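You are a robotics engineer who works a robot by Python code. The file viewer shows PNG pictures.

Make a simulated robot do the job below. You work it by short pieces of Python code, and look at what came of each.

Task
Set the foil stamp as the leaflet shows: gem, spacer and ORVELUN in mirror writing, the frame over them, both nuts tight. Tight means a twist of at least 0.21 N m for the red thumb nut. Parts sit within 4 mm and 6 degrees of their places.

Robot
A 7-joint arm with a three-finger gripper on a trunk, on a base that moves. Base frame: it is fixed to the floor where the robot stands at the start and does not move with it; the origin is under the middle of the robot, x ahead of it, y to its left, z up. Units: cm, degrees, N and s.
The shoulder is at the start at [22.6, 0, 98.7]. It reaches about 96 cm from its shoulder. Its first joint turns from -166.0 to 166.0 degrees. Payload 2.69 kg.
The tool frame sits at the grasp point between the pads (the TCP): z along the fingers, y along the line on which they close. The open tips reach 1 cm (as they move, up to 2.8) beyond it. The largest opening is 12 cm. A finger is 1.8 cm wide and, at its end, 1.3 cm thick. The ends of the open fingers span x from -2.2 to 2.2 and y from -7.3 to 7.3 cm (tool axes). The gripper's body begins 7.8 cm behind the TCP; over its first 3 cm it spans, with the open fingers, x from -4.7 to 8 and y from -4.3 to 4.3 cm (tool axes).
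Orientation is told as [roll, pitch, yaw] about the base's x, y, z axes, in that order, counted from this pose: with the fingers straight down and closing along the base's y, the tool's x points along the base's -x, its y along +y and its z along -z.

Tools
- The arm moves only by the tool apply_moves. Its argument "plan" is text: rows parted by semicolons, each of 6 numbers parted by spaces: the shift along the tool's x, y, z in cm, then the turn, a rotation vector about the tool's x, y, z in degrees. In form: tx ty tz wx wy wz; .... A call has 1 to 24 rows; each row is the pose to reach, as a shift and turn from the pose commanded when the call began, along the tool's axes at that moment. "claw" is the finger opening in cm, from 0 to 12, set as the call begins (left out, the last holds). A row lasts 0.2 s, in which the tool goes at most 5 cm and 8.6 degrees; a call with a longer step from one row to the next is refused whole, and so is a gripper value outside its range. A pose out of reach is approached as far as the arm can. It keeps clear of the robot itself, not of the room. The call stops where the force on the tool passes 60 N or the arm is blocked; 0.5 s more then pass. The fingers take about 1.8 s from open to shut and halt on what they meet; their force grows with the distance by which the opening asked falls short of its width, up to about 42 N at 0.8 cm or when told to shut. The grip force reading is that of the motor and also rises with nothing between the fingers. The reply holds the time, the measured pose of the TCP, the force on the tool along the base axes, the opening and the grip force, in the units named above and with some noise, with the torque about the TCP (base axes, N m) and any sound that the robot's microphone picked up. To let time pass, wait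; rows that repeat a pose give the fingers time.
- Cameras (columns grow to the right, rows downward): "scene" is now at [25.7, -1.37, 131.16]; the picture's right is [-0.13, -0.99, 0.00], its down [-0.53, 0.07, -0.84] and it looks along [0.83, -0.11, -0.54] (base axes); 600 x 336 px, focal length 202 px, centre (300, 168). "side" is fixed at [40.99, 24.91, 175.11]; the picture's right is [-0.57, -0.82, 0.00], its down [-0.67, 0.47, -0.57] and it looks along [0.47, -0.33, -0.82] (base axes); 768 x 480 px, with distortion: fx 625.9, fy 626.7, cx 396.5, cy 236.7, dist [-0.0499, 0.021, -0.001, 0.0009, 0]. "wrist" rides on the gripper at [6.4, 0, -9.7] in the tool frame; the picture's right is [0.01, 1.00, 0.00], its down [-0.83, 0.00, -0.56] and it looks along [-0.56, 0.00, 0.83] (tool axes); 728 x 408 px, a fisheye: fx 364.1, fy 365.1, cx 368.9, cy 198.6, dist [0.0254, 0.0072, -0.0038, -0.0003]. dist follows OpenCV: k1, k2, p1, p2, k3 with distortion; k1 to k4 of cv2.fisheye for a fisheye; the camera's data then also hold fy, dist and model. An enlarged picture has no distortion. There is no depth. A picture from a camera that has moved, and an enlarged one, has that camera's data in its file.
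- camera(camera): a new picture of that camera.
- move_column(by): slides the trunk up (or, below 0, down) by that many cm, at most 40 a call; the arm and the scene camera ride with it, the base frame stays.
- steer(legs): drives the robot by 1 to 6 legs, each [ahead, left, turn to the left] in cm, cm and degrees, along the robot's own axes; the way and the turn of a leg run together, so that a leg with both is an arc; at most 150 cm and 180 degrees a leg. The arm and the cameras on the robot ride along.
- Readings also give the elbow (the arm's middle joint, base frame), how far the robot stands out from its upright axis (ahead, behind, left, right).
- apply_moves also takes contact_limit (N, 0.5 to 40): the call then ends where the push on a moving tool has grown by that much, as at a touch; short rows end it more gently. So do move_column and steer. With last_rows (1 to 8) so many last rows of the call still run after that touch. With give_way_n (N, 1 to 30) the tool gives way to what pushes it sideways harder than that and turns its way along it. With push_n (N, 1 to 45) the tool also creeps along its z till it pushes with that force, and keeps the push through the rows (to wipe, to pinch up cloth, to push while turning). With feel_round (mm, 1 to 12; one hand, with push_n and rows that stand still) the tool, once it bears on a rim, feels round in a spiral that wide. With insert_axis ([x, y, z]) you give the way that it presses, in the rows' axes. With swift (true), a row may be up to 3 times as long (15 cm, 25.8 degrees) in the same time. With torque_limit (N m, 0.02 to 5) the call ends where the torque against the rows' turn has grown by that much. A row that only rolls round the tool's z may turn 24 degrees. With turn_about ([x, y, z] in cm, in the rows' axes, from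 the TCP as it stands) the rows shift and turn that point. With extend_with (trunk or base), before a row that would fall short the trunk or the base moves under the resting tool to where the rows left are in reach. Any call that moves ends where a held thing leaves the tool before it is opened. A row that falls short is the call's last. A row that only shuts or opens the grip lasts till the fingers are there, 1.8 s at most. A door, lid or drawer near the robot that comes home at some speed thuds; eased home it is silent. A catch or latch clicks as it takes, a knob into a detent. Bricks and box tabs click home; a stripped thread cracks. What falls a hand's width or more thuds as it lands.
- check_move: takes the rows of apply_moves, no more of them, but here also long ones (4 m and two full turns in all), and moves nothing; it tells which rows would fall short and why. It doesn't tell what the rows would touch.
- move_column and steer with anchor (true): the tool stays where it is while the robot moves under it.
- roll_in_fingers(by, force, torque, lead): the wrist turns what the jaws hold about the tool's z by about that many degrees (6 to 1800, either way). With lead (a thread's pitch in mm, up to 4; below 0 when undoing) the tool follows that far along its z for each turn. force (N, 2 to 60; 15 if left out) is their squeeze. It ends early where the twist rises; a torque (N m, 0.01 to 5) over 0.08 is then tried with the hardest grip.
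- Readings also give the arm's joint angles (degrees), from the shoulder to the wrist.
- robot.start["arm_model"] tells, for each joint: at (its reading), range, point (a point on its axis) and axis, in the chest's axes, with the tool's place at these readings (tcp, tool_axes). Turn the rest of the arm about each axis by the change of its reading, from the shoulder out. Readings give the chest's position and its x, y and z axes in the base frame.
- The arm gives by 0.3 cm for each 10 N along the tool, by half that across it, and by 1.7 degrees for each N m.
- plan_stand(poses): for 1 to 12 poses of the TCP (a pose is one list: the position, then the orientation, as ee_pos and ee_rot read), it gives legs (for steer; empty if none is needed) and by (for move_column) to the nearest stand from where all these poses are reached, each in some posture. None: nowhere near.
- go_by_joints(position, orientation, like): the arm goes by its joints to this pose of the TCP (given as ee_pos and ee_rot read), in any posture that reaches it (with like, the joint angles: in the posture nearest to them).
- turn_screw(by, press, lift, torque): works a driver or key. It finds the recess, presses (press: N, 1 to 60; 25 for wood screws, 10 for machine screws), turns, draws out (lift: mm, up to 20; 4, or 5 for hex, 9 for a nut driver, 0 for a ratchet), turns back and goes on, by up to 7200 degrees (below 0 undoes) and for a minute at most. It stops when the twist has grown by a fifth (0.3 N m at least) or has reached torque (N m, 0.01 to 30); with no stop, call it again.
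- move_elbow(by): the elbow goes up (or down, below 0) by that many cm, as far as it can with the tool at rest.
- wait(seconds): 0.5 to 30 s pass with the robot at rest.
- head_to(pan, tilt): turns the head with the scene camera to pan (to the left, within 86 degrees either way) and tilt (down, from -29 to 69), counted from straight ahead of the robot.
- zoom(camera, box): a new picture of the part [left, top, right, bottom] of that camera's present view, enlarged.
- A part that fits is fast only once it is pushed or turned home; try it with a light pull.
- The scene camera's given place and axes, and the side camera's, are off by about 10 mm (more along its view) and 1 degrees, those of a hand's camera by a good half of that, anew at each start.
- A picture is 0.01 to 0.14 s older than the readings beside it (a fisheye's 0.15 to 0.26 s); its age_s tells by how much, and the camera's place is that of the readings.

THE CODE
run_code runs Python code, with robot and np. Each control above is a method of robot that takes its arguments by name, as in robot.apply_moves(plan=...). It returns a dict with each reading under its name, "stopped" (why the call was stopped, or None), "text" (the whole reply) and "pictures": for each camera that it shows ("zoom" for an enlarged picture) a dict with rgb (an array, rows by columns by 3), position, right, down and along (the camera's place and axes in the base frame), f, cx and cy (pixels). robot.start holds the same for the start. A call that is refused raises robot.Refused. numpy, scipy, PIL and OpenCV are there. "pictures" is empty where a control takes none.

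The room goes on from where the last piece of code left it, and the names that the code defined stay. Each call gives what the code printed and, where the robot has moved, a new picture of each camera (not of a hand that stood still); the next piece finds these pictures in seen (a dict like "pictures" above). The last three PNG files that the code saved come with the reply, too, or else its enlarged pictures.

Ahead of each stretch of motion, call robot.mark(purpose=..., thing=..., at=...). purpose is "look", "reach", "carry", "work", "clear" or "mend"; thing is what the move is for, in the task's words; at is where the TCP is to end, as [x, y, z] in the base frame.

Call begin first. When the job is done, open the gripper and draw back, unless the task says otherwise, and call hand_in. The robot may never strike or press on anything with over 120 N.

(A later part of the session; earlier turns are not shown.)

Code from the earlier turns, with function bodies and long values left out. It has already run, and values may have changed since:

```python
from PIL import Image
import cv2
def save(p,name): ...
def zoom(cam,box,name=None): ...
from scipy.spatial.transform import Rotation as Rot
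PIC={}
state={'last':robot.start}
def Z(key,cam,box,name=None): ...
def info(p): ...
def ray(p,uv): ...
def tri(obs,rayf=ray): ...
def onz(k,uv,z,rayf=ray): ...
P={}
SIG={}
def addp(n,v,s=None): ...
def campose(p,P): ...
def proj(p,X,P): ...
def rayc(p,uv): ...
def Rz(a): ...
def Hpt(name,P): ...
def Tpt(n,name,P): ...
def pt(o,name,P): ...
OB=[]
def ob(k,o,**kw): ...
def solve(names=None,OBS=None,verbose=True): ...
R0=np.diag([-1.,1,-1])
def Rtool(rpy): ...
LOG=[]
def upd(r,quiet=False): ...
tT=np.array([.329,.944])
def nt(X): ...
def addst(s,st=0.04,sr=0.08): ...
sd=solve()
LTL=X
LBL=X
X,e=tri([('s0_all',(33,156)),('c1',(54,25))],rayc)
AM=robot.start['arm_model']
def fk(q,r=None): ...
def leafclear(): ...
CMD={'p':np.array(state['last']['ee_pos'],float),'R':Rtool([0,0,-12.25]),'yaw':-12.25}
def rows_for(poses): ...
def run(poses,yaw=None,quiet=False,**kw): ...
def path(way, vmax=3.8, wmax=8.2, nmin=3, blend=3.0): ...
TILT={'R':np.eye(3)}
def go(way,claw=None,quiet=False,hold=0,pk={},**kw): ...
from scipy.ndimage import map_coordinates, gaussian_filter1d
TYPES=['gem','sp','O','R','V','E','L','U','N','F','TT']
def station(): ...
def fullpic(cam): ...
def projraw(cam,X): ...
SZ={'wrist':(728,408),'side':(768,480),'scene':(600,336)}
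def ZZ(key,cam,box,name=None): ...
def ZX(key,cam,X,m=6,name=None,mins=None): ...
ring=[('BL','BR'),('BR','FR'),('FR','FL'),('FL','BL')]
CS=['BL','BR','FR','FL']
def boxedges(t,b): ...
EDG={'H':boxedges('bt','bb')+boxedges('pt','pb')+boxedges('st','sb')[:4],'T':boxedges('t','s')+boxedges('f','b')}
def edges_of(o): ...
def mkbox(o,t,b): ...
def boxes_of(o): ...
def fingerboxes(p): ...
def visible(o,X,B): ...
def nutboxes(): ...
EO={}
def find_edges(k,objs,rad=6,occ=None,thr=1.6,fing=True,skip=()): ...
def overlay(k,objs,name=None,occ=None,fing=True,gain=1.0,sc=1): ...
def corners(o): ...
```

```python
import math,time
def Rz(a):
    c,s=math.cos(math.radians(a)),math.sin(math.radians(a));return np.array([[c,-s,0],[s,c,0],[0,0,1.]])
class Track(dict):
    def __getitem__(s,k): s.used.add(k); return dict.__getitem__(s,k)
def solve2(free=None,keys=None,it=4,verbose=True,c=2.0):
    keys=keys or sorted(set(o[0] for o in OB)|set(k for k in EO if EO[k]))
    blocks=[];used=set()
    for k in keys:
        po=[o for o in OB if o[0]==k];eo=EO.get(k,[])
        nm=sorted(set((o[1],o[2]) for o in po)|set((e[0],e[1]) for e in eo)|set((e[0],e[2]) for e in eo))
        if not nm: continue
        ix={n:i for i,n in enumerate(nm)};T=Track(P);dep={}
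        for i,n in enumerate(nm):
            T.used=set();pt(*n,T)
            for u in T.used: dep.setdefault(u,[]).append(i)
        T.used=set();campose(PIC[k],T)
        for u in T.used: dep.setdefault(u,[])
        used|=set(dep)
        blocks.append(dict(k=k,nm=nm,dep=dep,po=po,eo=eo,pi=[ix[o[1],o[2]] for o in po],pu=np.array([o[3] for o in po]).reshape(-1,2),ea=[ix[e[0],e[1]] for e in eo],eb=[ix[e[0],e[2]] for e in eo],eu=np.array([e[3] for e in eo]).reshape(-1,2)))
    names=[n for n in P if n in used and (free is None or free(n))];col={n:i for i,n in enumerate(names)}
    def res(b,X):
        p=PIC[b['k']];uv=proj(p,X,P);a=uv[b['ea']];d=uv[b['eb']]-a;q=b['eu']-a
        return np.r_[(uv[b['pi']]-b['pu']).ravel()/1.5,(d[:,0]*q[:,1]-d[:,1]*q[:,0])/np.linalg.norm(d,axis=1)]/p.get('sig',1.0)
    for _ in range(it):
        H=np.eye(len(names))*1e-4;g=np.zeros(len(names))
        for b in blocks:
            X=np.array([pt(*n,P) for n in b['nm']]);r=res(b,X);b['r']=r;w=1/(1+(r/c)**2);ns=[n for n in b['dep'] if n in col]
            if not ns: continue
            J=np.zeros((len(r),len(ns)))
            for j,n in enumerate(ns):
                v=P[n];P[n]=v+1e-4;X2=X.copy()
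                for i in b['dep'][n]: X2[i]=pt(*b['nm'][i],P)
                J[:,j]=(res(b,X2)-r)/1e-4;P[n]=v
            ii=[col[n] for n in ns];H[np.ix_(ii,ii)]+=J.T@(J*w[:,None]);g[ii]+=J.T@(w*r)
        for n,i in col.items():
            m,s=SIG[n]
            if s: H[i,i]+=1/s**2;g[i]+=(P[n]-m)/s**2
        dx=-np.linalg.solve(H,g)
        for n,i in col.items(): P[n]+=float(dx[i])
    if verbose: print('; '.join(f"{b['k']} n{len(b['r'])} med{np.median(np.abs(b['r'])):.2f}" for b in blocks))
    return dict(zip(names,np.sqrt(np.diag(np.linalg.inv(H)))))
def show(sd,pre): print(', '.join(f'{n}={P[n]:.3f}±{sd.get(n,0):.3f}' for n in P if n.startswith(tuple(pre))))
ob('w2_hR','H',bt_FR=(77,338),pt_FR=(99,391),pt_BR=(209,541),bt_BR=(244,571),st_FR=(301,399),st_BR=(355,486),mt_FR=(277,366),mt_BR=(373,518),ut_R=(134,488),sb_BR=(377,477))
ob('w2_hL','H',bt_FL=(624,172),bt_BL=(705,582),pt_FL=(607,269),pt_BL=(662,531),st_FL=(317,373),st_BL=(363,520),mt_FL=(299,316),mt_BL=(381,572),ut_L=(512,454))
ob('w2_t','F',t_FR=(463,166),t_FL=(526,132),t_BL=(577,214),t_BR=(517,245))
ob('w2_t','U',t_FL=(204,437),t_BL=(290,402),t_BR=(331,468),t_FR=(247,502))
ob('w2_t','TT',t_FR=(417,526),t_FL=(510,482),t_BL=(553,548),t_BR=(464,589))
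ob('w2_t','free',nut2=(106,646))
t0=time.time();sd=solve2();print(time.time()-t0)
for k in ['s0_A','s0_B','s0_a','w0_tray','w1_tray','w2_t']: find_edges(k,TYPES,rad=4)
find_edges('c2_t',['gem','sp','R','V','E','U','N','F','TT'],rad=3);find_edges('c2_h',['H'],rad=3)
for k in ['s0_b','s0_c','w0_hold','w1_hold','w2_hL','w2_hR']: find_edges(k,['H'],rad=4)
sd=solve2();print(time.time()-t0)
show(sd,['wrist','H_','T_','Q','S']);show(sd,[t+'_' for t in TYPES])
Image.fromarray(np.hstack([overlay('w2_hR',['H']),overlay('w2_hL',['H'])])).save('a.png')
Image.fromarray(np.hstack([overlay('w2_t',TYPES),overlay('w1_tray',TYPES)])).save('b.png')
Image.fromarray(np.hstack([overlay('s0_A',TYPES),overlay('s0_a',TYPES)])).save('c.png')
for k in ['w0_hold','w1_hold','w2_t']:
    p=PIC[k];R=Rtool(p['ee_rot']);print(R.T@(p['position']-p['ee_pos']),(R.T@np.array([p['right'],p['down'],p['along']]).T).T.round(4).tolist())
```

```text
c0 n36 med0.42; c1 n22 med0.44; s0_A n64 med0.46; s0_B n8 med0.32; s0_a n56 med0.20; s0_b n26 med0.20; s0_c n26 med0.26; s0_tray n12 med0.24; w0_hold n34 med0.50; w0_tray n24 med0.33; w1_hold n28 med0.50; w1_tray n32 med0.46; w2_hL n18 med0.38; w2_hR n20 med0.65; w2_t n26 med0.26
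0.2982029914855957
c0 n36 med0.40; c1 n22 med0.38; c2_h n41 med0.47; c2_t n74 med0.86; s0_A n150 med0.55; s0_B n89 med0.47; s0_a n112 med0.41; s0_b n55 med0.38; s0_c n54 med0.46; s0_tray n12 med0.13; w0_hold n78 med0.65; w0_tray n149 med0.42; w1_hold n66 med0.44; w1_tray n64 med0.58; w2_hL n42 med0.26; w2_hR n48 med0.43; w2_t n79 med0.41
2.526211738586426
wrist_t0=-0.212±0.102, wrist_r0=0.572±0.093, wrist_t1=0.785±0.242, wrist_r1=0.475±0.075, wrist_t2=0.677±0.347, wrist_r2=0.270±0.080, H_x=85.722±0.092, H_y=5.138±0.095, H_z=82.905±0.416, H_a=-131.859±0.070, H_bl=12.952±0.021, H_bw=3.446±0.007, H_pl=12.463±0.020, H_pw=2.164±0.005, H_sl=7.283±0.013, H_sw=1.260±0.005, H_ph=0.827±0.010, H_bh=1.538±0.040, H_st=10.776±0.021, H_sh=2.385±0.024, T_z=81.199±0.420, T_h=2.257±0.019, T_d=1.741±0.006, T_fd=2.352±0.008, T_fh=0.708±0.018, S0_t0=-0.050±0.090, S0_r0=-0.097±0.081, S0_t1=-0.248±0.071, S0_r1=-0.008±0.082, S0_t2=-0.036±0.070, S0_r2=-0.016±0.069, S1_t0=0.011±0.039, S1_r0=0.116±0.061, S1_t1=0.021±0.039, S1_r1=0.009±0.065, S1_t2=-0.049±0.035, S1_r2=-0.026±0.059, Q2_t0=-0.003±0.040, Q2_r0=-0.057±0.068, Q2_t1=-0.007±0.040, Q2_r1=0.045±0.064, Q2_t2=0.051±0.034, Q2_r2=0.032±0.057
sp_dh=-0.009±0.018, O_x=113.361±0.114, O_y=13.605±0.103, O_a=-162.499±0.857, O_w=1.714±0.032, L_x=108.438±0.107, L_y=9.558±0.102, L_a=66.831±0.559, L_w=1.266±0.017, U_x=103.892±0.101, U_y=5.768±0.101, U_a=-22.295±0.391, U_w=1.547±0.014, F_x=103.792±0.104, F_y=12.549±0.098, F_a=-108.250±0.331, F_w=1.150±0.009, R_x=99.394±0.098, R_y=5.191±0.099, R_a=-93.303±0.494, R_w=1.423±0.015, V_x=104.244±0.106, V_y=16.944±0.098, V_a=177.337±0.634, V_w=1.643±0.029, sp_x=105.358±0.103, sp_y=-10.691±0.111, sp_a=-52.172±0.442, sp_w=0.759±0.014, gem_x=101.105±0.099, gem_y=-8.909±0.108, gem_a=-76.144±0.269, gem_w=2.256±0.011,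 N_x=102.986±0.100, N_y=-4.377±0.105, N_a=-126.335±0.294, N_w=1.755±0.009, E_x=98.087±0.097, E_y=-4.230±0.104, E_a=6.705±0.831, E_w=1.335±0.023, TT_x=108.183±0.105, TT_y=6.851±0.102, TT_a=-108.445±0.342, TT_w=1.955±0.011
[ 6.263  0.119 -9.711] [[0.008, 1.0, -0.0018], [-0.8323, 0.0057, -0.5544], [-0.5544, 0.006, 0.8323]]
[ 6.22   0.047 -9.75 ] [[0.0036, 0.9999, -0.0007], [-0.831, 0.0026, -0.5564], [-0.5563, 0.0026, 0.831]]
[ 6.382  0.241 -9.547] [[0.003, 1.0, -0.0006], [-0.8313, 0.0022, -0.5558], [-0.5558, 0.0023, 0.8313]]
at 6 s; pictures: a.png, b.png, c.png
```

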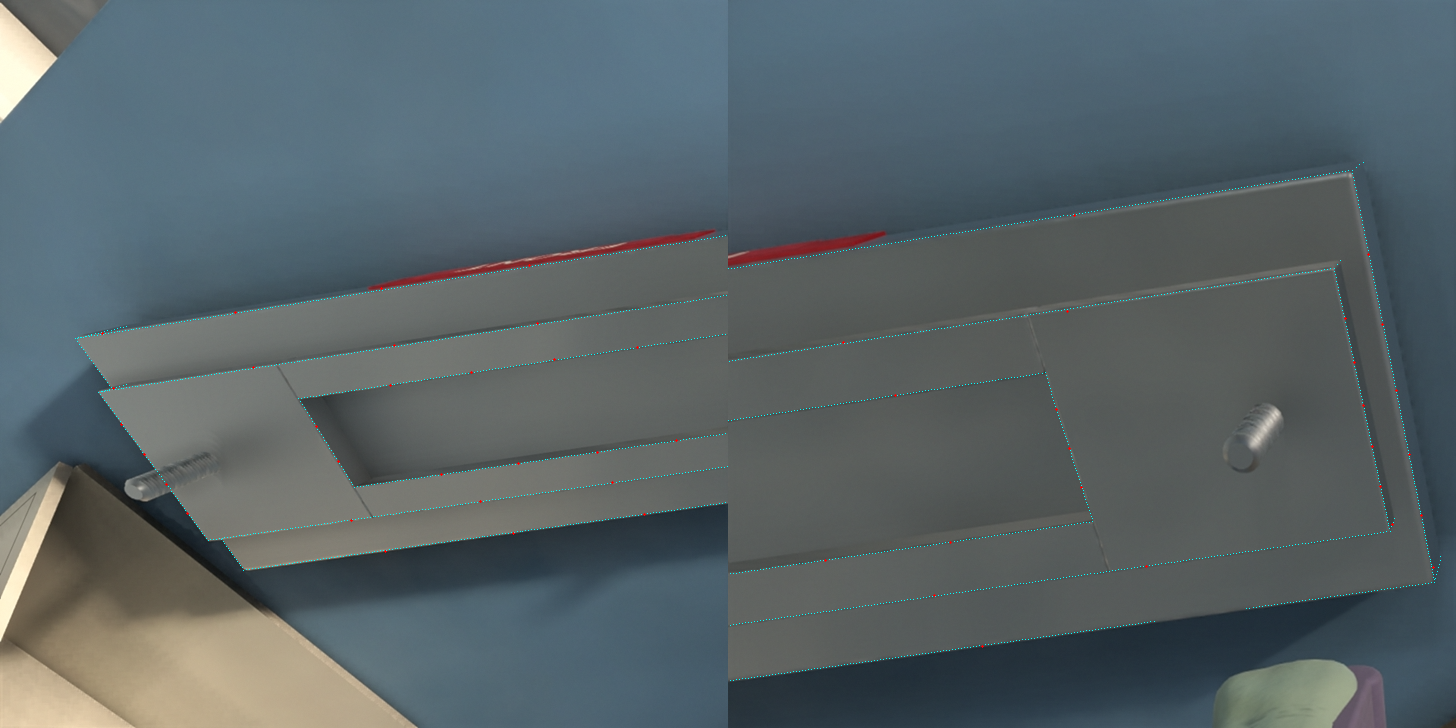

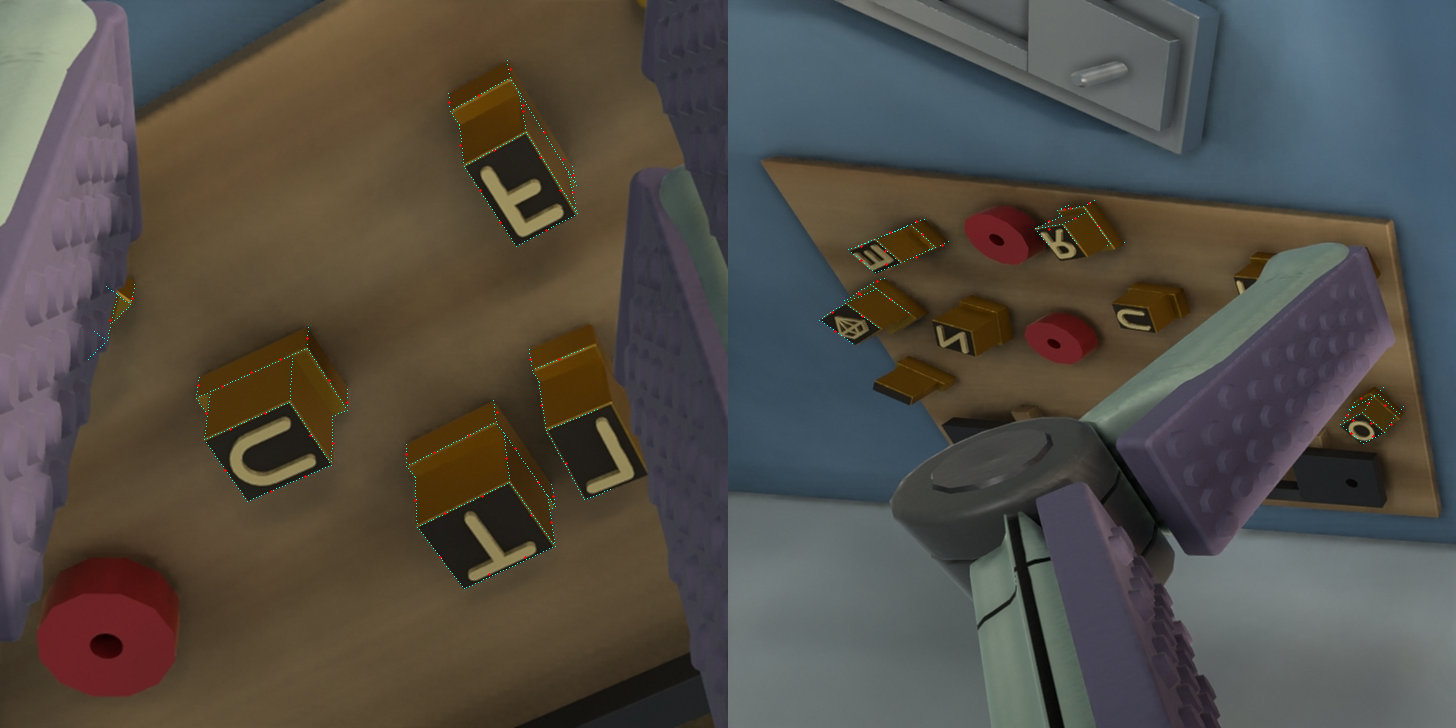

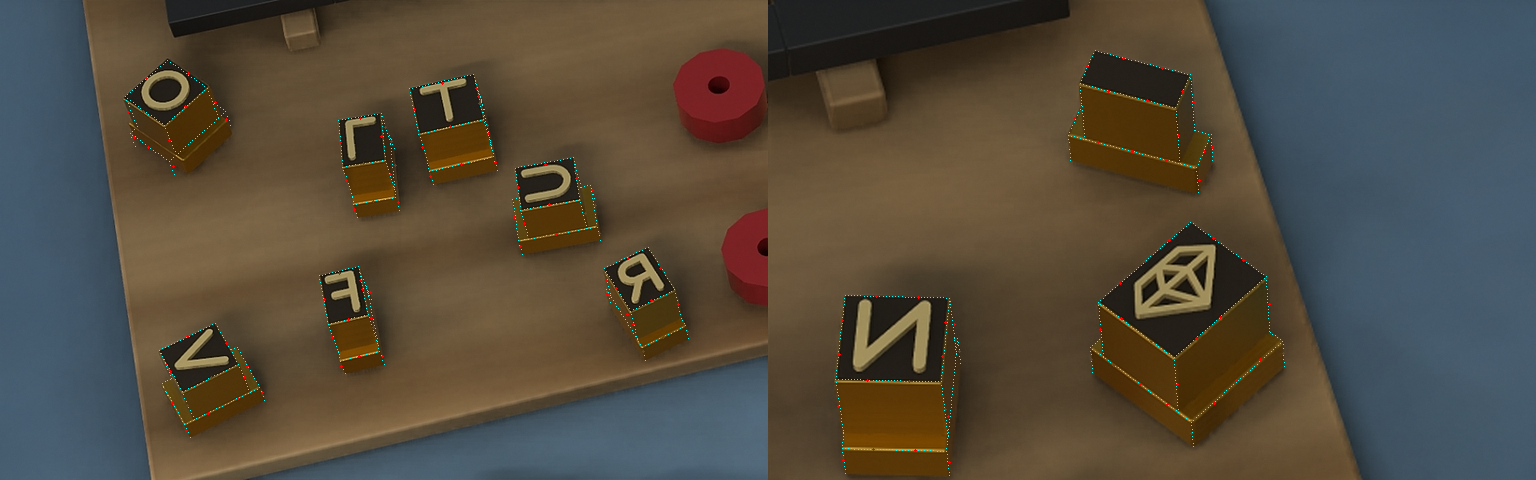

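```python
CAMT=dict(position=np.array([6.37,.04,-9.7]),right=np.array([.005,1,-.001]),down=np.array([-.8315,.0035,-.5555]),along=np.array([-.5555,.0036,.8315]))
def toolpic(k):
    p=dict(PIC[k]);p.update(CAMT);p['st']=None;p['ee_pos']=np.zeros(3);PIC[k+'@']=p;return k+'@'
addp('G_w',.87,.03);addp('G_c',1.3,.02);addp('G_l',4.0);addp('G_zo',1.0,.04);addp('G_zc',2.75,.15);addp('G_go',12.02,.03);addp('G_gc',3.64,.03)
def Gpt(name,P):
    s,f,e,n=name # state o/c, finger 0/1/2, t/b, near/far
    xc={'0':0,'1':1,'2':-1}[f]*P['G_c']
    return np.array([xc+(1 if n=='n' else -1)*P['G_w'],(-1 if f=='0' else 1)*P['G_g'+s]/2,P['G_z'+s]-.03-(P['G_l'] if e=='b' else 0)])
PTF={'H':Hpt,'G':Gpt,'free':lambda name,P:np.array([P[name+'_'+a] for a in 'xyz'])}
def pt(o,name,P): return PTF[o](name,P) if o in PTF else Tpt(o,name,P)
ob(toolpic('w2_fing'),'G',c0tn=(212,200),c0tf=(220,313),c0bn=(136,402),c0bf=(152,560),c1tn=(522,94),c1tf=(509,232),c1bn=(628,275),c1bf=(599,447),c2tn=(502,297),c2tf=(495,400),c2bn=(586,528),c2bf=(563,657))
ob(toolpic('w0_f1'),'G',o0tn=(638,166),o0tf=(670,273),o0bn=(383,392),o0bf=(468,517))
ob(toolpic('w0_f2'),'G',o1tn=(133,157),o1tf=(101,252),o1bn=(372,305),o1bf=(297,432),o2tn=(88,292),o2tf=(63,368),o2bn=(258,487),o2bf=(213,566))
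for k in ['w2_fing@','w0_f1@','w0_f2@']: PIC[k]['sig']=2.0
for n in list(SIG):
    if n[:2] in('S1','Q2'): SIG[n]=(0,0.08 if '_t' in n else .1)
def addst(s,st=0.08,sr=0.1):
    for i in range(3): addp(f'{s}_t{i}',0,st); addp(f'{s}_r{i}',0,sr)
sd=solve2(it=6);show(sd,['wrist','H_','T_','Q','S','G_'])
def ovp(k):
    im=np.array(PIC[k]['rgb']).copy()
    for o in OB:
        if o[0]==k:
            cv2.drawMarker(im,tuple(proj(PIC[k],pt(o[1],o[2],P),P)[0].astype(int).tolist()),(0,255,255),cv2.MARKER_CROSS,7);cv2.circle(im,tuple(o[3].astype(int).tolist()),1,(255,0,0),-1)
    return im
Image.fromarray(np.hstack([ovp('w2_fing@'),ovp('w0_f2@')])).save('a.png')
Image.fromarray(np.hstack([cv2.resize(np.asarray(PIC['s0_A']['rgb'])[45:185,110:250],None,fx=4,fy=4,interpolation=cv2.INTER_CUBIC),cv2.resize(np.asarray(PIC['w0_tray']['rgb'])[418:488,542:612],None,fx=8,fy=8,interpolation=cv2.INTER_CUBIC)])).save('b.png')
```

```text
c0 n36 med0.39; c1 n22 med0.38; c2_h n41 med0.47; c2_t n74 med0.85; s0_A n150 med0.56; s0_B n89 med0.45; s0_a n112 med0.40; s0_b n55 med0.39; s0_c n54 med0.46; s0_tray n12 med0.20; w0_f1@ n8 med1.14; w0_f2@ n16 med0.73; w0_hold n78 med0.65; w0_tray n149 med0.42; w1_hold n66 med0.44; w1_tray n64 med0.60; w2_fing@ n24 med1.19; w2_hL n42 med0.25; w2_hR n48 med0.43; w2_t n79 med0.41
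wrist_t0=-0.230±0.020, wrist_r0=0.694±0.091, wrist_t1=0.365±0.033, wrist_r1=0.491±0.079, wrist_t2=1.075±0.051, wrist_r2=0.205±0.067, H_x=85.587±0.064, H_y=5.207±0.064, H_z=82.341±0.094, H_a=-131.807±0.061, H_bl=12.959±0.021, H_bw=3.447±0.007, H_pl=12.470±0.020, H_pw=2.164±0.005, H_sl=7.287±0.013, H_sw=1.260±0.005, H_ph=0.831±0.010, H_bh=1.538±0.040, H_st=10.782±0.021, H_sh=2.387±0.024, T_z=80.618±0.106, T_h=2.260±0.019, T_d=1.741±0.006, T_fd=2.353±0.008, T_fh=0.710±0.018, S0_t0=-0.050±0.088, S0_r0=-0.048±0.083, S0_t1=-0.199±0.075, S0_r1=-0.084±0.085, S0_t2=0.020±0.080, S0_r2=-0.023±0.072, S1_t0=0.042±0.061, S1_r0=0.084±0.073, S1_t1=0.081±0.059, S1_r1=-0.026±0.074, S1_t2=-0.084±0.061, S1_r2=-0.058±0.066, Q2_t0=-0.016±0.055, Q2_r0=-0.065±0.079, Q2_t1=-0.045±0.056, Q2_r1=0.019±0.072, Q2_t2=0.081±0.059, Q2_r2=0.018±0.062, G_w=0.824±0.009, G_c=1.277±0.010, G_l=4.699±0.033, G_zo=0.991±0.039, G_zc=2.809±0.047, G_go=12.016±0.029, G_gc=3.687±0.022
at 6 s; pictures: a.png, b.png
```

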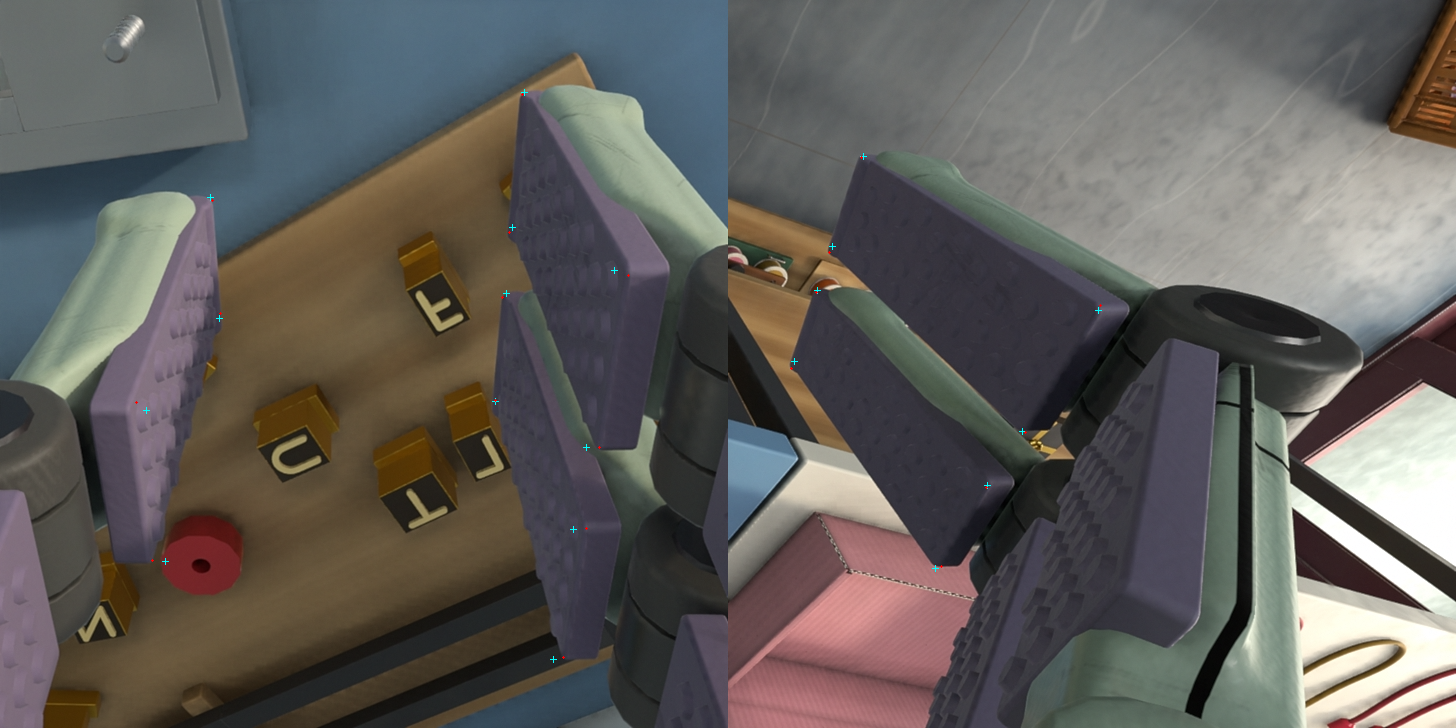

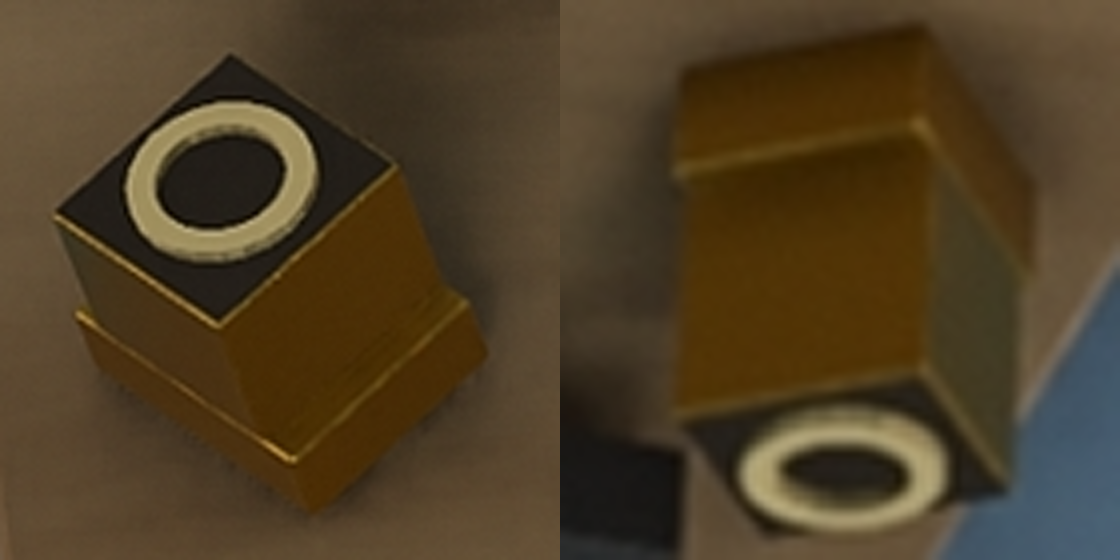

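```python
OB[:]=[o for o in OB if not (o[0]=='s0_A' and o[1]=='O')]
ob('s0_A','O',t_BL=(124,98),t_BR=(168,58.5),t_FR=(208.5,86),t_FL=(165,126.5),f_FL=(184,160),f_BL=(129,123),f_FR=(227,120),b_FL=(188,174))
P['O_a']=-72.5
for k in EO: EO[k]=[e for e in EO[k] if e[0]!='O']
addp('G_tc',0.1);addp('G_to',0.0)
def Gpt(name,P):
    s,f,e,n=name
    xc={'0':0,'1':1,'2':-1}[f]*P['G_c']
    return np.array([xc+(1 if n=='n' else -1)*P['G_w'],(-1 if f=='0' else 1)*(P['G_g'+s]/2+(P['G_t'+s] if e=='b' else 0)),P['G_z'+s]-.03-(P['G_l'] if e=='b' else 0)])
PTF['G']=Gpt;SIG['G_w']=(.86,.02)
sd=solve2(it=5,verbose=False)
for k in ['s0_A','s0_B','s0_a','w0_tray','w1_tray','w2_t']: find_edges(k,TYPES,rad=3)
sd=solve2(it=5);show(sd,['wrist','H_','T_','Q','S','G_','O_'])
print([(n,round(P[n+'_w'],3)) for n in TYPES[:9]],sum(P[n+'_w'] for n in TYPES[:9]),2*P['H_sl'])
def ik(q,p,R,n=30):
    q=np.array(q,float);_,_,p0,Ra=fk(q);rv=Rot.from_matrix(R@Ra.T).as_rotvec()
    for t in list(np.linspace(0,1,n))+[1,1]:
        pts,ax,tcp,Rc=fk(q);J=np.r_[np.cross(ax,tcp-pts).T,ax.T]
        e=np.r_[p0+(np.array(p)-p0)*t-tcp,Rot.from_matrix(Rot.from_rotvec(rv*t).as_matrix()@Ra@Rc.T).as_rotvec()]
        q+=np.degrees(np.linalg.pinv(J)@e)
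    return q
def raise_el(q,dz):
    q=np.array(q,float);pts,_,p0,Ra=fk(q)
    for i in range(20):
        pts,ax,tcp,Rc=fk(q);J=np.r_[np.cross(ax,tcp-pts).T,ax.T];nv=np.linalg.svd(J)[2][-1];s=fk(q+nv*.1)[0][3][2]-pts[3][2];q+=nv*.1*dz/20/s
    return ik(q,p0,Ra,2)
def clearq(q):
    pts,_,tcp,_=fk(q);E=np.r_[np.linspace(LBL,LTL,30),np.linspace(LTL,LTL+np.r_[-42*tT,0],40)]
    f=lambda a,b:round(float(np.linalg.norm(np.linspace(a,b,40)[:,None]-E[None],axis=2).min()),1)
    return dict(el=pts[3].round(1),upper=f(pts[1],pts[3]),fore=min(f(pts[3],pts[5]),f(pts[4],pts[5])),hand=f(pts[5],tcp))
LTL=tri([('s0_all',(370,113)),('c1_full',(441,176))],rayc)[0];LBL=tri([('s0_all',(393,304)),('c1_full',(441,308))],rayc)[0];print(LTL,LBL)
q1=ik(LOG[0]['joint angles'],[96.5,17,100],Rtool([0,0,-50]));print(q1,clearq(q1))
q=state['last']['joint angles'];print(fk(q)[2],clearq(q))
for dz in (0,3,6,8):
    qa=raise_el(q,dz) if dz else q
    qg=ik(qa,[101,-8.9,84.7],Rtool([0,0,-76]));print(dz,np.round(qa),qg.round(),clearq(qg))
    qh=ik(qg,[81.5,0.6,85.6],Rtool([0,0,-132]));print('   ',qh.round(),clearq(qh))
```

```text
c0 n36 med0.37; c1 n22 med0.36; c2_h n41 med0.49; c2_t n74 med0.85; s0_A n159 med0.40; s0_B n83 med0.44; s0_a n112 med0.38; s0_b n55 med0.37; s0_c n54 med0.46; s0_tray n12 med0.20; w0_f1@ n8 med0.47; w0_f2@ n16 med0.39; w0_hold n78 med0.65; w0_tray n149 med0.36; w1_hold n66 med0.45; w1_tray n77 med0.53; w2_fing@ n24 med0.35; w2_hL n42 med0.25; w2_hR n48 med0.45; w2_t n80 med0.45
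wrist_t0=-0.222±0.017, wrist_r0=0.566±0.095, wrist_t1=0.298±0.033, wrist_r1=0.465±0.076, wrist_t2=0.975±0.054, wrist_r2=0.177±0.065, H_x=85.542±0.064, H_y=5.232±0.064, H_z=82.425±0.094, H_a=-131.788±0.061, H_bl=12.957±0.021, H_bw=3.448±0.007, H_pl=12.468±0.020, H_pw=2.165±0.005, H_sl=7.286±0.013, H_sw=1.261±0.005, H_ph=0.827±0.010, H_bh=1.538±0.040, H_st=10.782±0.021, H_sh=2.384±0.024, T_z=80.730±0.106, T_h=2.252±0.019, T_d=1.740±0.006, T_fd=2.358±0.008, T_fh=0.702±0.018, O_x=113.209±0.072, O_y=13.737±0.066, O_a=-70.984±0.546, O_w=1.858±0.018, S0_t0=-0.022±0.087, S0_r0=-0.063±0.081, S0_t1=-0.170±0.075, S0_r1=0.007±0.086, S0_t2=0.013±0.079, S0_r2=-0.007±0.071, S1_t0=0.048±0.060, S1_r0=0.091±0.072, S1_t1=0.092±0.059, S1_r1=0.023±0.075, S1_t2=-0.094±0.061, S1_r2=-0.053±0.065, Q2_t0=-0.028±0.055, Q2_r0=-0.031±0.079, Q2_t1=-0.065±0.056, Q2_r1=0.011±0.071, Q2_t2=0.093±0.059, Q2_r2=0.024±0.061, G_w=0.848±0.009, G_c=1.296±0.011, G_l=4.635±0.032, G_zo=0.989±0.039, G_zc=2.840±0.046, G_go=12.019±0.029, G_gc=3.653±0.023, G_tc=0.164±0.017, G_to=0.154±0.031
[('gem', 2.255), ('sp', 0.759), ('O', 1.858), ('R', 1.446), ('V', 1.643), ('E', 1.332), ('L', 1.269), ('U', 1.546), ('N', 1.756)] 13.863829427813757 14.57262735961686
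[ 88.394 -12.731 106.003] [73.958 -7.612 80.854]
[ 70.799 107.059 -59.211 117.224 -59.455 107.508 -86.395] {'el': array([ 69.9,  -4.1, 111. ]), 'upper': 20.0, 'fore': 19.1, 'hand': 30.7}
[96.705 17.135 99.969] {'el': array([ 69. ,  -3.6, 112.8]), 'upper': 21.8, 'fore': 20.4, 'hand': 30.9}
0 [ 72. 110. -61. 117. -58. 104. -88.] [  80.   97.  -83.   93.  -83.   97. -102.] {'el': array([ 65.2,  -6.6, 103.4]), 'upper': 19.2, 'fore': 3.5, 'hand': 13.2}
    [112.  99. -75. 132. -73.  94. -39.] {'el': array([ 45.6,  -1.9, 105.4]), 'upper': 35.2, 'fore': 15.0, 'hand': 10.3}
3 [ 76. 116. -64. 117. -55.  99. -92.] [  80.  102.  -88.   93.  -78.   92. -103.] {'el': array([ 65. ,  -6.1, 106.4]), 'upper': 21.0, 'fore': 4.1, 'hand': 13.2}
    [114. 109. -79. 132. -69.  85. -42.] {'el': array([ 45.4,  -0.1, 110.8]), 'upper': 37.5, 'fore': 15.0, 'hand': 10.3}
6 [ 79. 121. -66. 117. -51.  94. -96.] [  80.  108.  -93.   93.  -73.   86. -104.] {'el': array([ 65. ,  -5.3, 109.4]), 'upper': 22.7, 'fore': 4.9, 'hand': 13.2}
    [116. 118. -83. 132. -64.  76. -46.] {'el': array([ 46.1,   2.4, 116.2]), 'upper': 39.3, 'fore': 15.0, 'hand': 10.3}
8 [ 81. 126. -68. 117. -49.  91. -99.] [  80.  111.  -96.   93.  -69.   83. -106.] {'el': array([ 65.2,  -4.6, 111.4]), 'upper': 23.8, 'fore': 5.6, 'hand': 13.2}
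    [117. 125. -86. 132. -60.  70. -49.] {'el': array([ 47.1,   4.3, 119.7]), 'upper': 40.3, 'fore': 15.0, 'hand': 10.3}
at 6 s; pictures: none, as the robot has not moved
```

```python
qm=ik(q,[99.3,0.5,94],Rtool([0,0,-67]));print(qm.round(),clearq(qm))
for dz in (7,9,11):
    qa=raise_el(qm,dz)
    qg=ik(qa,[101,-8.9,84.7],Rtool([0,0,-76]));print(dz,np.round(qa),qg.round(),clearq(qg))
    qh=ik(qg,[81.5,0.6,85.6],Rtool([0,0,-132]));print('   slot',qh.round(),clearq(qh))
    qh=ik(qg,[105.2,-10.6,84.7],Rtool([0,0,-52]));print('   sp',qh.round(),clearq(qh))
    qh=ik(qg,[98,-4.2,84.7],Rtool([0,0,7]));print('   E',qh.round(),clearq(qh))
    qh=ik(qg,[103.8,5.8,84.7],Rtool([0,0,-22]));print('   U',qh.round(),clearq(qh))
```

```text
[ 80. 104. -72. 104. -72. 103. -97.] {'el': array([ 64.9,  -5.7, 108.2]), 'upper': 22.1, 'fore': 12.6, 'hand': 17.1}
7 [  83.  116.  -82.  104.  -62.   91. -102.] [  80.  108.  -94.   93.  -72.   86. -105.] {'el': array([ 65.1,  -5.2, 109.9]), 'upper': 23.0, 'fore': 5.1, 'hand': 13.2}
   slot [116. 120. -83. 132. -63.  75. -46.] {'el': array([ 46.3,   2.8, 117.1]), 'upper': 39.6, 'fore': 15.0, 'hand': 10.3}
   sp [  73.  106.  -94.   82.  -74.   89. -131.] {'el': array([ 69.4,  -5.1, 108.1]), 'upper': 18.6, 'fore': 4.1, 'hand': 16.9}
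   E [  85.  103.  -86.  105.  -76.   90. -179.] {'el': array([ 61.9,  -6. , 107.2]), 'upper': 24.0, 'fore': 7.4, 'hand': 12.9}
   U [  73.  107.  -88.  108.  -73.   87. -135.] {'el': array([ 69.2,  -4.9, 109.2]), 'upper': 19.3, 'fore': 11.7, 'hand': 24.1}
9 [  84.  120.  -84.  104.  -59.   88. -104.] [  80.  112.  -97.   93.  -68.   82. -106.] {'el': array([ 65.3,  -4.5, 111.7]), 'upper': 23.9, 'fore': 5.7, 'hand': 13.2}
   slot [117. 127. -86. 132. -59.  69. -50.] {'el': array([ 47.3,   4.7, 120.3]), 'upper': 40.5, 'fore': 15.0, 'hand': 10.3}
   sp [  72.  108.  -97.   82.  -71.   86. -132.] {'el': array([ 69.5,  -4.7, 109.6]), 'upper': 19.4, 'fore': 4.8, 'hand': 16.9}
   E [  85.  106.  -88.  105.  -74.   88. -179.] {'el': array([ 61.9,  -5.5, 108.8]), 'upper': 25.0, 'fore': 7.7, 'hand': 12.9}
   U [  73.  110.  -90.  108.  -71.   84. -137.] {'el': array([ 69.2,  -4.2, 111.1]), 'upper': 20.6, 'fore': 12.5, 'hand': 24.1}
11 [  84.  124.  -87.  104.  -56.   84. -106.] [  79.  115. -101.   93.  -65.   79. -107.] {'el': array([ 65.6,  -3.7, 113.5]), 'upper': 24.9, 'fore': 6.4, 'hand': 13.2}
   slot [117. 133. -89. 132. -54.  63. -54.] {'el': array([ 48.9,   6.9, 123.5]), 'upper': 41.2, 'fore': 15.0, 'hand': 10.3}
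   sp [  72.  111. -100.   82.  -68.   83. -133.] {'el': array([ 69.7,  -4.1, 111. ]), 'upper': 20.2, 'fore': 5.5, 'hand': 16.9}
   E [  85.  109.  -90.  105.  -72.   85. -180.] {'el': array([ 61.9,  -5. , 110.5]), 'upper': 25.9, 'fore': 8.0, 'hand': 12.9}
   U [  73.  114.  -93.  108.  -68.   80. -138.] {'el': array([ 69.2,  -3.5, 112.9]), 'upper': 21.8, 'fore': 13.3, 'hand': 24.1}
at 6 s; pictures: none, as the robot has not moved
```

```python
real=state['last']
for shift in ([0,0,4.7],[-3,5,4.7],[-5,2,4.7]):
    fake=dict(real);fake['chest position']=np.array(real['chest position'])+shift;state['last']=fake
    print('shift',shift)
    qm=ik(q,[99.3,0.5,94],Rtool([0,0,-67]));print(qm.round(),clearq(qm))
    for dz in (7,10,12):
        qa=raise_el(qm,dz)
        qg=ik(qa,[101,-8.9,84.9],Rtool([0,0,-76]));print(dz,np.round(qa),qg.round(),clearq(qg))
        qh=ik(qg,[81.5,0.6,85.8],Rtool([0,0,-132]));print('   slot',qh.round(),clearq(qh))
        qh=ik(qg,[105.2,-10.6,84.9],Rtool([0,0,-52]));print('   sp',qh.round(),clearq(qh))
state['last']=real
```

```text
shift [0, 0, 4.7]
[ 81. 100. -76. 107. -76. 100. -97.] {'el': array([ 64.4,  -6.2, 110.7]), 'upper': 23.6, 'fore': 13.2, 'hand': 17.1}
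7 [  83.  113.  -85.  107.  -67.   88. -101.] [  80.  105.  -97.   94.  -76.   82. -103.] {'el': array([ 65.2,  -5.8, 112.3]), 'upper': 24.0, 'fore': 5.5, 'hand': 13.2}
   slot [114. 116. -90. 134. -71.  72. -43.] {'el': array([ 46.7,   1. , 119.2]), 'upper': 40.6, 'fore': 15.1, 'hand': 10.3}
   sp [  73.  102.  -96.   84.  -77.   85. -130.] {'el': array([ 69.4,  -5.7, 110.7]), 'upper': 19.7, 'fore': 4.8, 'hand': 16.9}
10 [  83.  118.  -89.  107.  -62.   83. -103.] [  79.  110. -101.   94.  -71.   78. -105.] {'el': array([ 65.6,  -5. , 114.9]), 'upper': 25.2, 'fore': 6.5, 'hand': 13.2}
   slot [113. 126. -94. 134. -65.  63. -47.] {'el': array([ 48.6,   3.2, 124.2]), 'upper': 41.8, 'fore': 15.1, 'hand': 10.3}
   sp [  72.  106. -101.   84.  -73.   81. -131.] {'el': array([ 69.7,  -5.1, 112.8]), 'upper': 20.8, 'fore': 5.8, 'hand': 16.9}
12 [  83.  122.  -92.  107.  -59.   79. -105.] [  78.  113. -105.   94.  -67.   75. -106.] {'el': array([ 66.1,  -4.3, 116.7]), 'upper': 25.9, 'fore': 7.1, 'hand': 13.2}
   slot [112. 132. -98. 134. -60.  57. -51.] {'el': array([ 50.4,   5. , 127.3]), 'upper': 42.5, 'fore': 15.1, 'hand': 10.3}
   sp [  71.  109. -104.   84.  -70.   79. -132.] {'el': array([ 70. ,  -4.6, 114.2]), 'upper': 21.4, 'fore': 6.5, 'hand': 16.9}
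shift [-3, 5, 4.7]
[  77.  100.  -78.   95.  -79.  100. -105.] {'el': array([ 63.9,  -1.1, 110.4]), 'upper': 25.5, 'fore': 14.7, 'hand': 17.1}
7 [  78.  113.  -90.   95.  -67.   88. -109.] [  73.  104.  -99.   80.  -74.   83. -112.] {'el': array([ 65.9,  -0.5, 111.6]), 'upper': 24.8, 'fore': 6.7, 'hand': 13.2}
   slot [107. 117. -95. 123. -69.  72. -49.] {'el': array([ 47. ,   4.4, 119.4]), 'upper': 43.8, 'fore': 15.1, 'hand': 10.3}
   sp [  66.  101.  -99.   67.  -76.   86. -140.] {'el': array([ 70.7,   0.3, 109.9]), 'upper': 21.0, 'fore': 6.6, 'hand': 16.9}
10 [  78.  118.  -95.   95.  -62.   83. -111.] [  72.  109. -105.   80.  -69.   79. -114.] {'el': array([ 66.4,   0.2, 114. ]), 'upper': 26.0, 'fore': 7.5, 'hand': 13.2}
   slot [ 106.  127. -101.  123.  -62.   63.  -53.] {'el': array([ 49.2,   6.8, 124.5]), 'upper': 45.3, 'fore': 15.1, 'hand': 10.3}
   sp [  65.  105. -104.   67.  -71.   83. -141.] {'el': array([ 71. ,   0.8, 111.7]), 'upper': 21.9, 'fore': 7.3, 'hand': 16.9}
12 [  77.  122.  -99.   95.  -58.   79. -113.] [  71.  112. -110.   80.  -64.   76. -115.] {'el': array([ 66.9,   0.9, 115.7]), 'upper': 26.8, 'fore': 8.0, 'hand': 13.2}
   slot [ 104.  134. -106.  123.  -56.   57.  -57.] {'el': array([ 51.2,   8.6, 127.5]), 'upper': 46.2, 'fore': 15.1, 'hand': 10.3}
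   sp [  64.  107. -108.   67.  -67.   81. -142.] {'el': array([ 71.3,   1.2, 112.9]), 'upper': 22.6, 'fore': 7.9, 'hand': 16.9}
shift [-5, 2, 4.7]
[  73.  101.  -79.   96.  -78.   99. -101.] {'el': array([ 64. ,  -3.7, 110.9]), 'upper': 24.8, 'fore': 14.0, 'hand': 17.1}
7 [  75.  114.  -90.   96.  -66.   87. -105.] [  71.  105. -100.   82.  -73.   82. -108.] {'el': array([ 65.5,  -3.1, 112.2]), 'upper': 24.4, 'fore': 6.2, 'hand': 13.2}
   slot [104. 119. -95. 126. -68.  70. -44.] {'el': array([ 47.1,   1.2, 120.6]), 'upper': 42.9, 'fore': 15.1, 'hand': 10.3}
   sp [  63.  102. -100.   69.  -75.   86. -136.] {'el': array([ 70.1,  -2.2, 110.4]), 'upper': 20.4, 'fore': 5.8, 'hand': 16.9}
10 [  74.  120.  -96.   96.  -61.   82. -107.] [  70.  110. -106.   82.  -68.   78. -110.] {'el': array([ 66. ,  -2.2, 114.7]), 'upper': 25.7, 'fore': 7.0, 'hand': 13.2}
   slot [ 102.  129. -101.  126.  -61.   60.  -48.] {'el': array([ 49.4,   4. , 125.7]), 'upper': 44.4, 'fore': 15.1, 'hand': 10.3}
   sp [  62.  106. -105.   69.  -70.   82. -137.] {'el': array([ 70.4,  -1.6, 112.2]), 'upper': 21.4, 'fore': 6.7, 'hand': 16.9}
12 [  74.  124. -100.   96.  -57.   78. -109.] [  69.  113. -110.   82.  -63.   75. -111.] {'el': array([ 66.5,  -1.5, 116.3]), 'upper': 26.4, 'fore': 7.7, 'hand': 13.2}
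   slot [ 100.  136. -107.  126.  -55.   54.  -53.] {'el': array([ 51.4,   6.1, 128.7]), 'upper': 45.2, 'fore': 15.1, 'hand': 10.3}
   sp [  62.  108. -109.   69.  -66.   80. -138.] {'el': array([ 70.7,  -1.1, 113.5]), 'upper': 22.1, 'fore': 7.3, 'hand': 16.9}
at 6 s; pictures: none, as the robot has not moved
```

```python
def Ry(a): return Rot.from_euler('y',a,degrees=True).as_matrix()
def RT(yaw,lean=0): return Rtool([0,0,yaw])@Ry(-lean)   # lean>0: wrist toward the camera side
print(RT(-76,15).T)
for dz in (0,5):
  qa=raise_el(q,dz) if dz else q
  for lean in (12,15,18):
    qm=ik(qa,[100,-6,91],RT(-76,lean));print(dz,lean,'hover',qm.round(),clearq(qm))
    qg=ik(qm,[100.8,-8.2,84.9],RT(-76,lean));print('   gem',qg.round(),clearq(qg))
    qh=ik(qg,[82,1.1,85.8],RT(-132,lean));print('   slot',qh.round(),clearq(qh))
    qh=ik(qg,[104.4,-9.5,84.9],RT(-52,lean));print('   sp',qh.round(),clearq(qh))
  for nme,X,yw in [('N',[102.8,-4.3,84.7],-126),('E',[98,-4.2,84.7],-173),('nut2',[104.4,-.4,84],-100)]:
    qh=ik(qa,X,RT(yw,0));print('   ',nme,qh.round(),clearq(qh))
```

```text
[[-0.234  0.937 -0.259]
 [ 0.97   0.242  0.   ]
 [ 0.063 -0.251 -0.966]]
0 12 hover [ 82. 104. -78. 105. -85.  97. -93.] {'el': array([ 63.4,  -5.7, 108.1]), 'upper': 23.3, 'fore': 10.9, 'hand': 14.6}
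   gem [ 82.  99. -84. 104. -91.  93. -94.] {'el': array([ 63.7,  -6.4, 105. ]), 'upper': 21.3, 'fore': 7.1, 'hand': 14.3}
   slot [105. 104. -77. 134. -77. 100. -30.] {'el': array([ 50. ,  -3.3, 108. ]), 'upper': 33.5, 'fore': 17.5, 'hand': 11.0}
   sp [  79.   98.  -83.   98.  -92.   89. -121.] {'el': array([ 65.4,  -6.5, 104. ]), 'upper': 19.3, 'fore': 5.4, 'hand': 14.9}
0 15 hover [ 83. 105. -78. 107. -88.  97. -91.] {'el': array([ 63.2,  -5.6, 108.5]), 'upper': 23.7, 'fore': 11.5, 'hand': 14.9}
   gem [ 82. 100. -84. 106. -94.  92. -93.] {'el': array([ 63.4,  -6.4, 105.4]), 'upper': 21.7, 'fore': 7.9, 'hand': 14.8}
   slot [103. 104. -78. 134. -78. 102. -29.] {'el': array([ 51.1,  -3.6, 108.4]), 'upper': 33.0, 'fore': 17.8, 'hand': 11.0}
   sp [  80.   98.  -84.  100.  -94.   87. -120.] {'el': array([ 64.7,  -6.5, 104.2]), 'upper': 20.0, 'fore': 6.1, 'hand': 14.7}
0 18 hover [ 83. 105. -79. 109. -90.  96. -90.] {'el': array([ 63. ,  -5.5, 108.9]), 'upper': 24.1, 'fore': 12.2, 'hand': 15.3}
   gem [ 83. 101. -85. 108. -96.  91. -91.] {'el': array([ 63.3,  -6.3, 105.8]), 'upper': 22.1, 'fore': 8.6, 'hand': 15.3}
   slot [101. 105. -79. 135. -79. 103. -27.] {'el': array([ 52.2,  -3.9, 108.8]), 'upper': 32.4, 'fore': 18.0, 'hand': 11.0}
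   sp [  82.   99.  -84.  103.  -96.   85. -118.] {'el': array([ 64. ,  -6.5, 104.5]), 'upper': 20.8, 'fore': 6.7, 'hand': 14.6}
    N [ 77. 104. -89.  97. -76.  89. -46.] {'el': array([ 66.6,  -5.7, 107.7]), 'upper': 20.4, 'fore': 6.9, 'hand': 16.7}
    E [ 85. 112. -93. 105. -69.  82.  -1.] {'el': array([ 62. ,  -4.4, 112.2]), 'upper': 26.8, 'fore': 8.4, 'hand': 12.9}
    nut2 [ 74. 102. -87. 100. -78.  91. -66.] {'el': array([ 68.6,  -5.8, 106.2]), 'upper': 18.0, 'fore': 8.1, 'hand': 20.2}
5 12 hover [ 84. 114. -85. 105. -77.  87. -94.] {'el': array([ 62.7,  -3.8, 113.7]), 'upper': 27.2, 'fore': 12.8, 'hand': 14.6}
   gem [ 82. 109. -92. 104. -83.  83. -95.] {'el': array([ 63.6,  -5. , 110.6]), 'upper': 24.6, 'fore': 8.3, 'hand': 14.3}
   slot [108. 119. -83. 134. -71.  85. -35.] {'el': array([ 50.2,   0.5, 116.8]), 'upper': 37.6, 'fore': 17.8, 'hand': 11.0}
   sp [  80.  106.  -91.   98.  -84.   81. -122.] {'el': array([ 65.2,  -5.5, 108.7]), 'upper': 22.1, 'fore': 6.4, 'hand': 14.9}
5 15 hover [ 84. 115. -85. 107. -80.  86. -93.] {'el': array([ 62.5,  -3.5, 114.2]), 'upper': 27.7, 'fore': 13.5, 'hand': 14.9}
   gem [ 83. 110. -92. 106. -86.  82. -93.] {'el': array([ 63.4,  -4.8, 111.1]), 'upper': 25.1, 'fore': 9.1, 'hand': 14.8}
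   slot [106. 120. -84. 134. -72.  86. -33.] {'el': array([ 51.4,   0.3, 117.3]), 'upper': 37.2, 'fore': 18.5, 'hand': 11.0}
   sp [  81.  107.  -91.  100.  -87.   78. -120.] {'el': array([ 64.5,  -5.4, 109.1]), 'upper': 22.9, 'fore': 7.1, 'hand': 14.7}
5 18 hover [ 85. 116. -86. 109. -82.  85. -91.] {'el': array([ 62.3,  -3.3, 114.7]), 'upper': 28.2, 'fore': 14.2, 'hand': 15.3}
   gem [ 83. 111. -93. 108. -89.  81. -90.] {'el': array([ 63.3,  -4.6, 111.7]), 'upper': 25.5, 'fore': 9.9, 'hand': 15.3}
   slot [104. 121. -84. 135. -73.  88. -31.] {'el': array([ 52.5,   0.2, 117.7]), 'upper': 36.8, 'fore': 19.0, 'hand': 11.0}
   sp [  82.  108.  -91.  103.  -89.   76. -117.] {'el': array([ 63.8,  -5.3, 109.5]), 'upper': 23.7, 'fore': 7.7, 'hand': 14.6}
    N [ 77. 115. -99.  97. -66.  79. -50.] {'el': array([ 67. ,  -3.6, 113.5]), 'upper': 23.8, 'fore': 8.9, 'hand': 16.7}
    E [  83.  125. -104.  105.  -58.   70.   -7.] {'el': array([ 63.5,  -1. , 118.7]), 'upper': 30.1, 'fore': 10.1, 'hand': 12.9}
    nut2 [ 74. 112. -96. 100. -69.  81. -69.] {'el': array([ 68.7,  -4. , 111.9]), 'upper': 21.5, 'fore': 10.0, 'hand': 20.2}
at 6 s; pictures: none, as the robot has not moved
```

```python
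TIP=np.array([0,0,2.8])
CMD['lean']=0.0
def cur(): return np.r_[CMD['p']+CMD['R']@TIP,CMD['yaw'],CMD['lean'],CMD.get('roll',0.0)]
def Rx(a): return Rot.from_euler('x',a,degrees=True).as_matrix()
def RT(yaw,lean=0,roll=0): return Rtool([0,0,yaw])@Rx(roll)@Ry(-lean)
def w2pose(w):
    R=RT(*w[3:6]);return (np.array(w[:3])-R@TIP,R)
def R2w(R,ref):
    a,b,c=Rot.from_matrix(R0.T@R).as_euler('ZXY',degrees=True);y=-a
    return y+360*round((ref-y)/360),-c,b
def run(Q,quiet=False,**kw):
    poses=[w2pose(w) for w in Q]
    r=robot.apply_moves(plan=rows_for(poses),**kw); upd(r,True)
    if r['stopped']:
        print('STOPPED:',r['stopped']); CMD['p']=np.array(r['ee_pos'],float); CMD['R']=Rtool(r['ee_rot'])
        CMD['yaw'],CMD['lean'],CMD['roll']=R2w(CMD['R'],(CMD['yaw']+Q[-1][3])/2)
    else:
        CMD['p'],CMD['R']=poses[-1];CMD['yaw'],CMD['lean'],CMD['roll']=Q[-1][3:6]
    LOG[-1]['cmd']=(CMD['p'].copy(),CMD['R'].copy())
    if not quiet: brief(r)
    return r
KNOWN=set(robot.start)|{'joints allow a turn about the tool\'s z of'}
def brief(r):
    print('t',r['t'],'ee',r['ee_pos'],r['ee_rot'],'err',(np.array(r['ee_pos'])-CMD['p']).round(2),'F',r['contact_force'],'M',r['moment'],'gap',r['finger_gap'],'gf',r['finger_force'])
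    print('  q',r['joint angles'],'el',r['elbow'],leafclear(),{k:v for k,v in r.items() if k not in KNOWN})
def path(way,vmax=3.8,wmax=8.2,nmin=2,blend=3.0):
    W=np.array([cur()]+[np.r_[np.array(w,float),np.zeros(6-len(w))] for w in way])
    pts=[W[0]]
    for i in range(1,len(W)-1):
        a,b=W[i-1]-W[i],W[i+1]-W[i]; la,lb=np.linalg.norm(a[:3]),np.linalg.norm(b[:3])
        A=W[i]+a*min(.5,blend/max(la,1e-6));B=W[i]+b*min(.5,blend/max(lb,1e-6))
        for t in np.linspace(0,1,12): pts.append((1-t)**2*A+2*t*(1-t)*W[i]+t*t*B)
    pts.append(W[-1]);pts=np.array(pts);d=np.diff(pts,axis=0)
    s=np.r_[0,np.cumsum(np.maximum(np.linalg.norm(d[:,:3],axis=1)/vmax,np.linalg.norm(d[:,3:],axis=1)/wmax)+1e-9)]
    n=nmin
    while True:
        v=np.minimum(1,np.minimum((np.arange(n)+.7)/2.2,(np.arange(n)[::-1]+.6)/2.8))
        if v.sum()>=s[-1]: break
        n+=1
    ss=np.cumsum(v)/v.sum()*s[-1]
    return np.array([np.interp(ss,s,pts[:,j]) for j in range(6)]).T
def go(way,claw=None,quiet=False,hold=0,pk={},**kw):
    Q=path(way,**pk)
    if hold: Q=np.r_[Q,[Q[-1]]*hold]
    nc=int(np.ceil(len(Q)/24))
    if abs(Q[-1,3]-CMD['yaw'])>175: nc=max(nc,2)
    for i,q in enumerate(np.array_split(Q,nc)):
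        k=dict(kw)
        if claw is not None and i==0: k['claw']=claw
        r=run(q,quiet=quiet or i<nc-1,**k)
        if r['stopped']: break
    return r
robot.mark(purpose='reach',thing='gem',at=[100.8,-8.1,85.0])
r=upd(robot.move_elbow(by=5),True);brief(r)
top=P['T_z']+P['T_h']
print(P['gem_x'],P['gem_y'],P['gem_a'],top)
r=go([(P['gem_x']-.3,P['gem_y']+1.5,top+8,P['gem_a'],15),(P['gem_x'],P['gem_y'],top+3.0,P['gem_a'],15)])
```

```text
t 6.4 ee [96.51, 17.09, 100.02] [-0.1, 0.0, -49.8] err [0.01 0.09 0.02] F [0.0, 0.7, 0.3] M [0.02, 0.03, 0.0] gap 3.66 gf 0.1
  q [75.5, 115.9, -63.6, 117.1, -54.7, 99.0, -91.8] el [67.19, -2.27, 115.74] {'upper': 25.3, 'fore': 23.7, 'hand': 31.0} {}
100.9432587654798 -8.799049931115203 -76.23426262213317 82.98215185582211
t 9.0 ee [100.93, -8.14, 88.58] [-0.1, -15.1, -76.2] err [ 0.16 -0.04 -0.11] F [-0.3, 0.7, -0.1] M [0.0, 0.01, 0.0] gap 3.66 gf 0.1
  q [82.4, 105.5, -83.2, 104.5, -88.3, 91.7, -93.3] el [63.69, -5.63, 108.77] {'upper': 23.6, 'fore': 10.6, 'hand': 14.6} {}
at 9 s; pictures: scene, wrist, side
```

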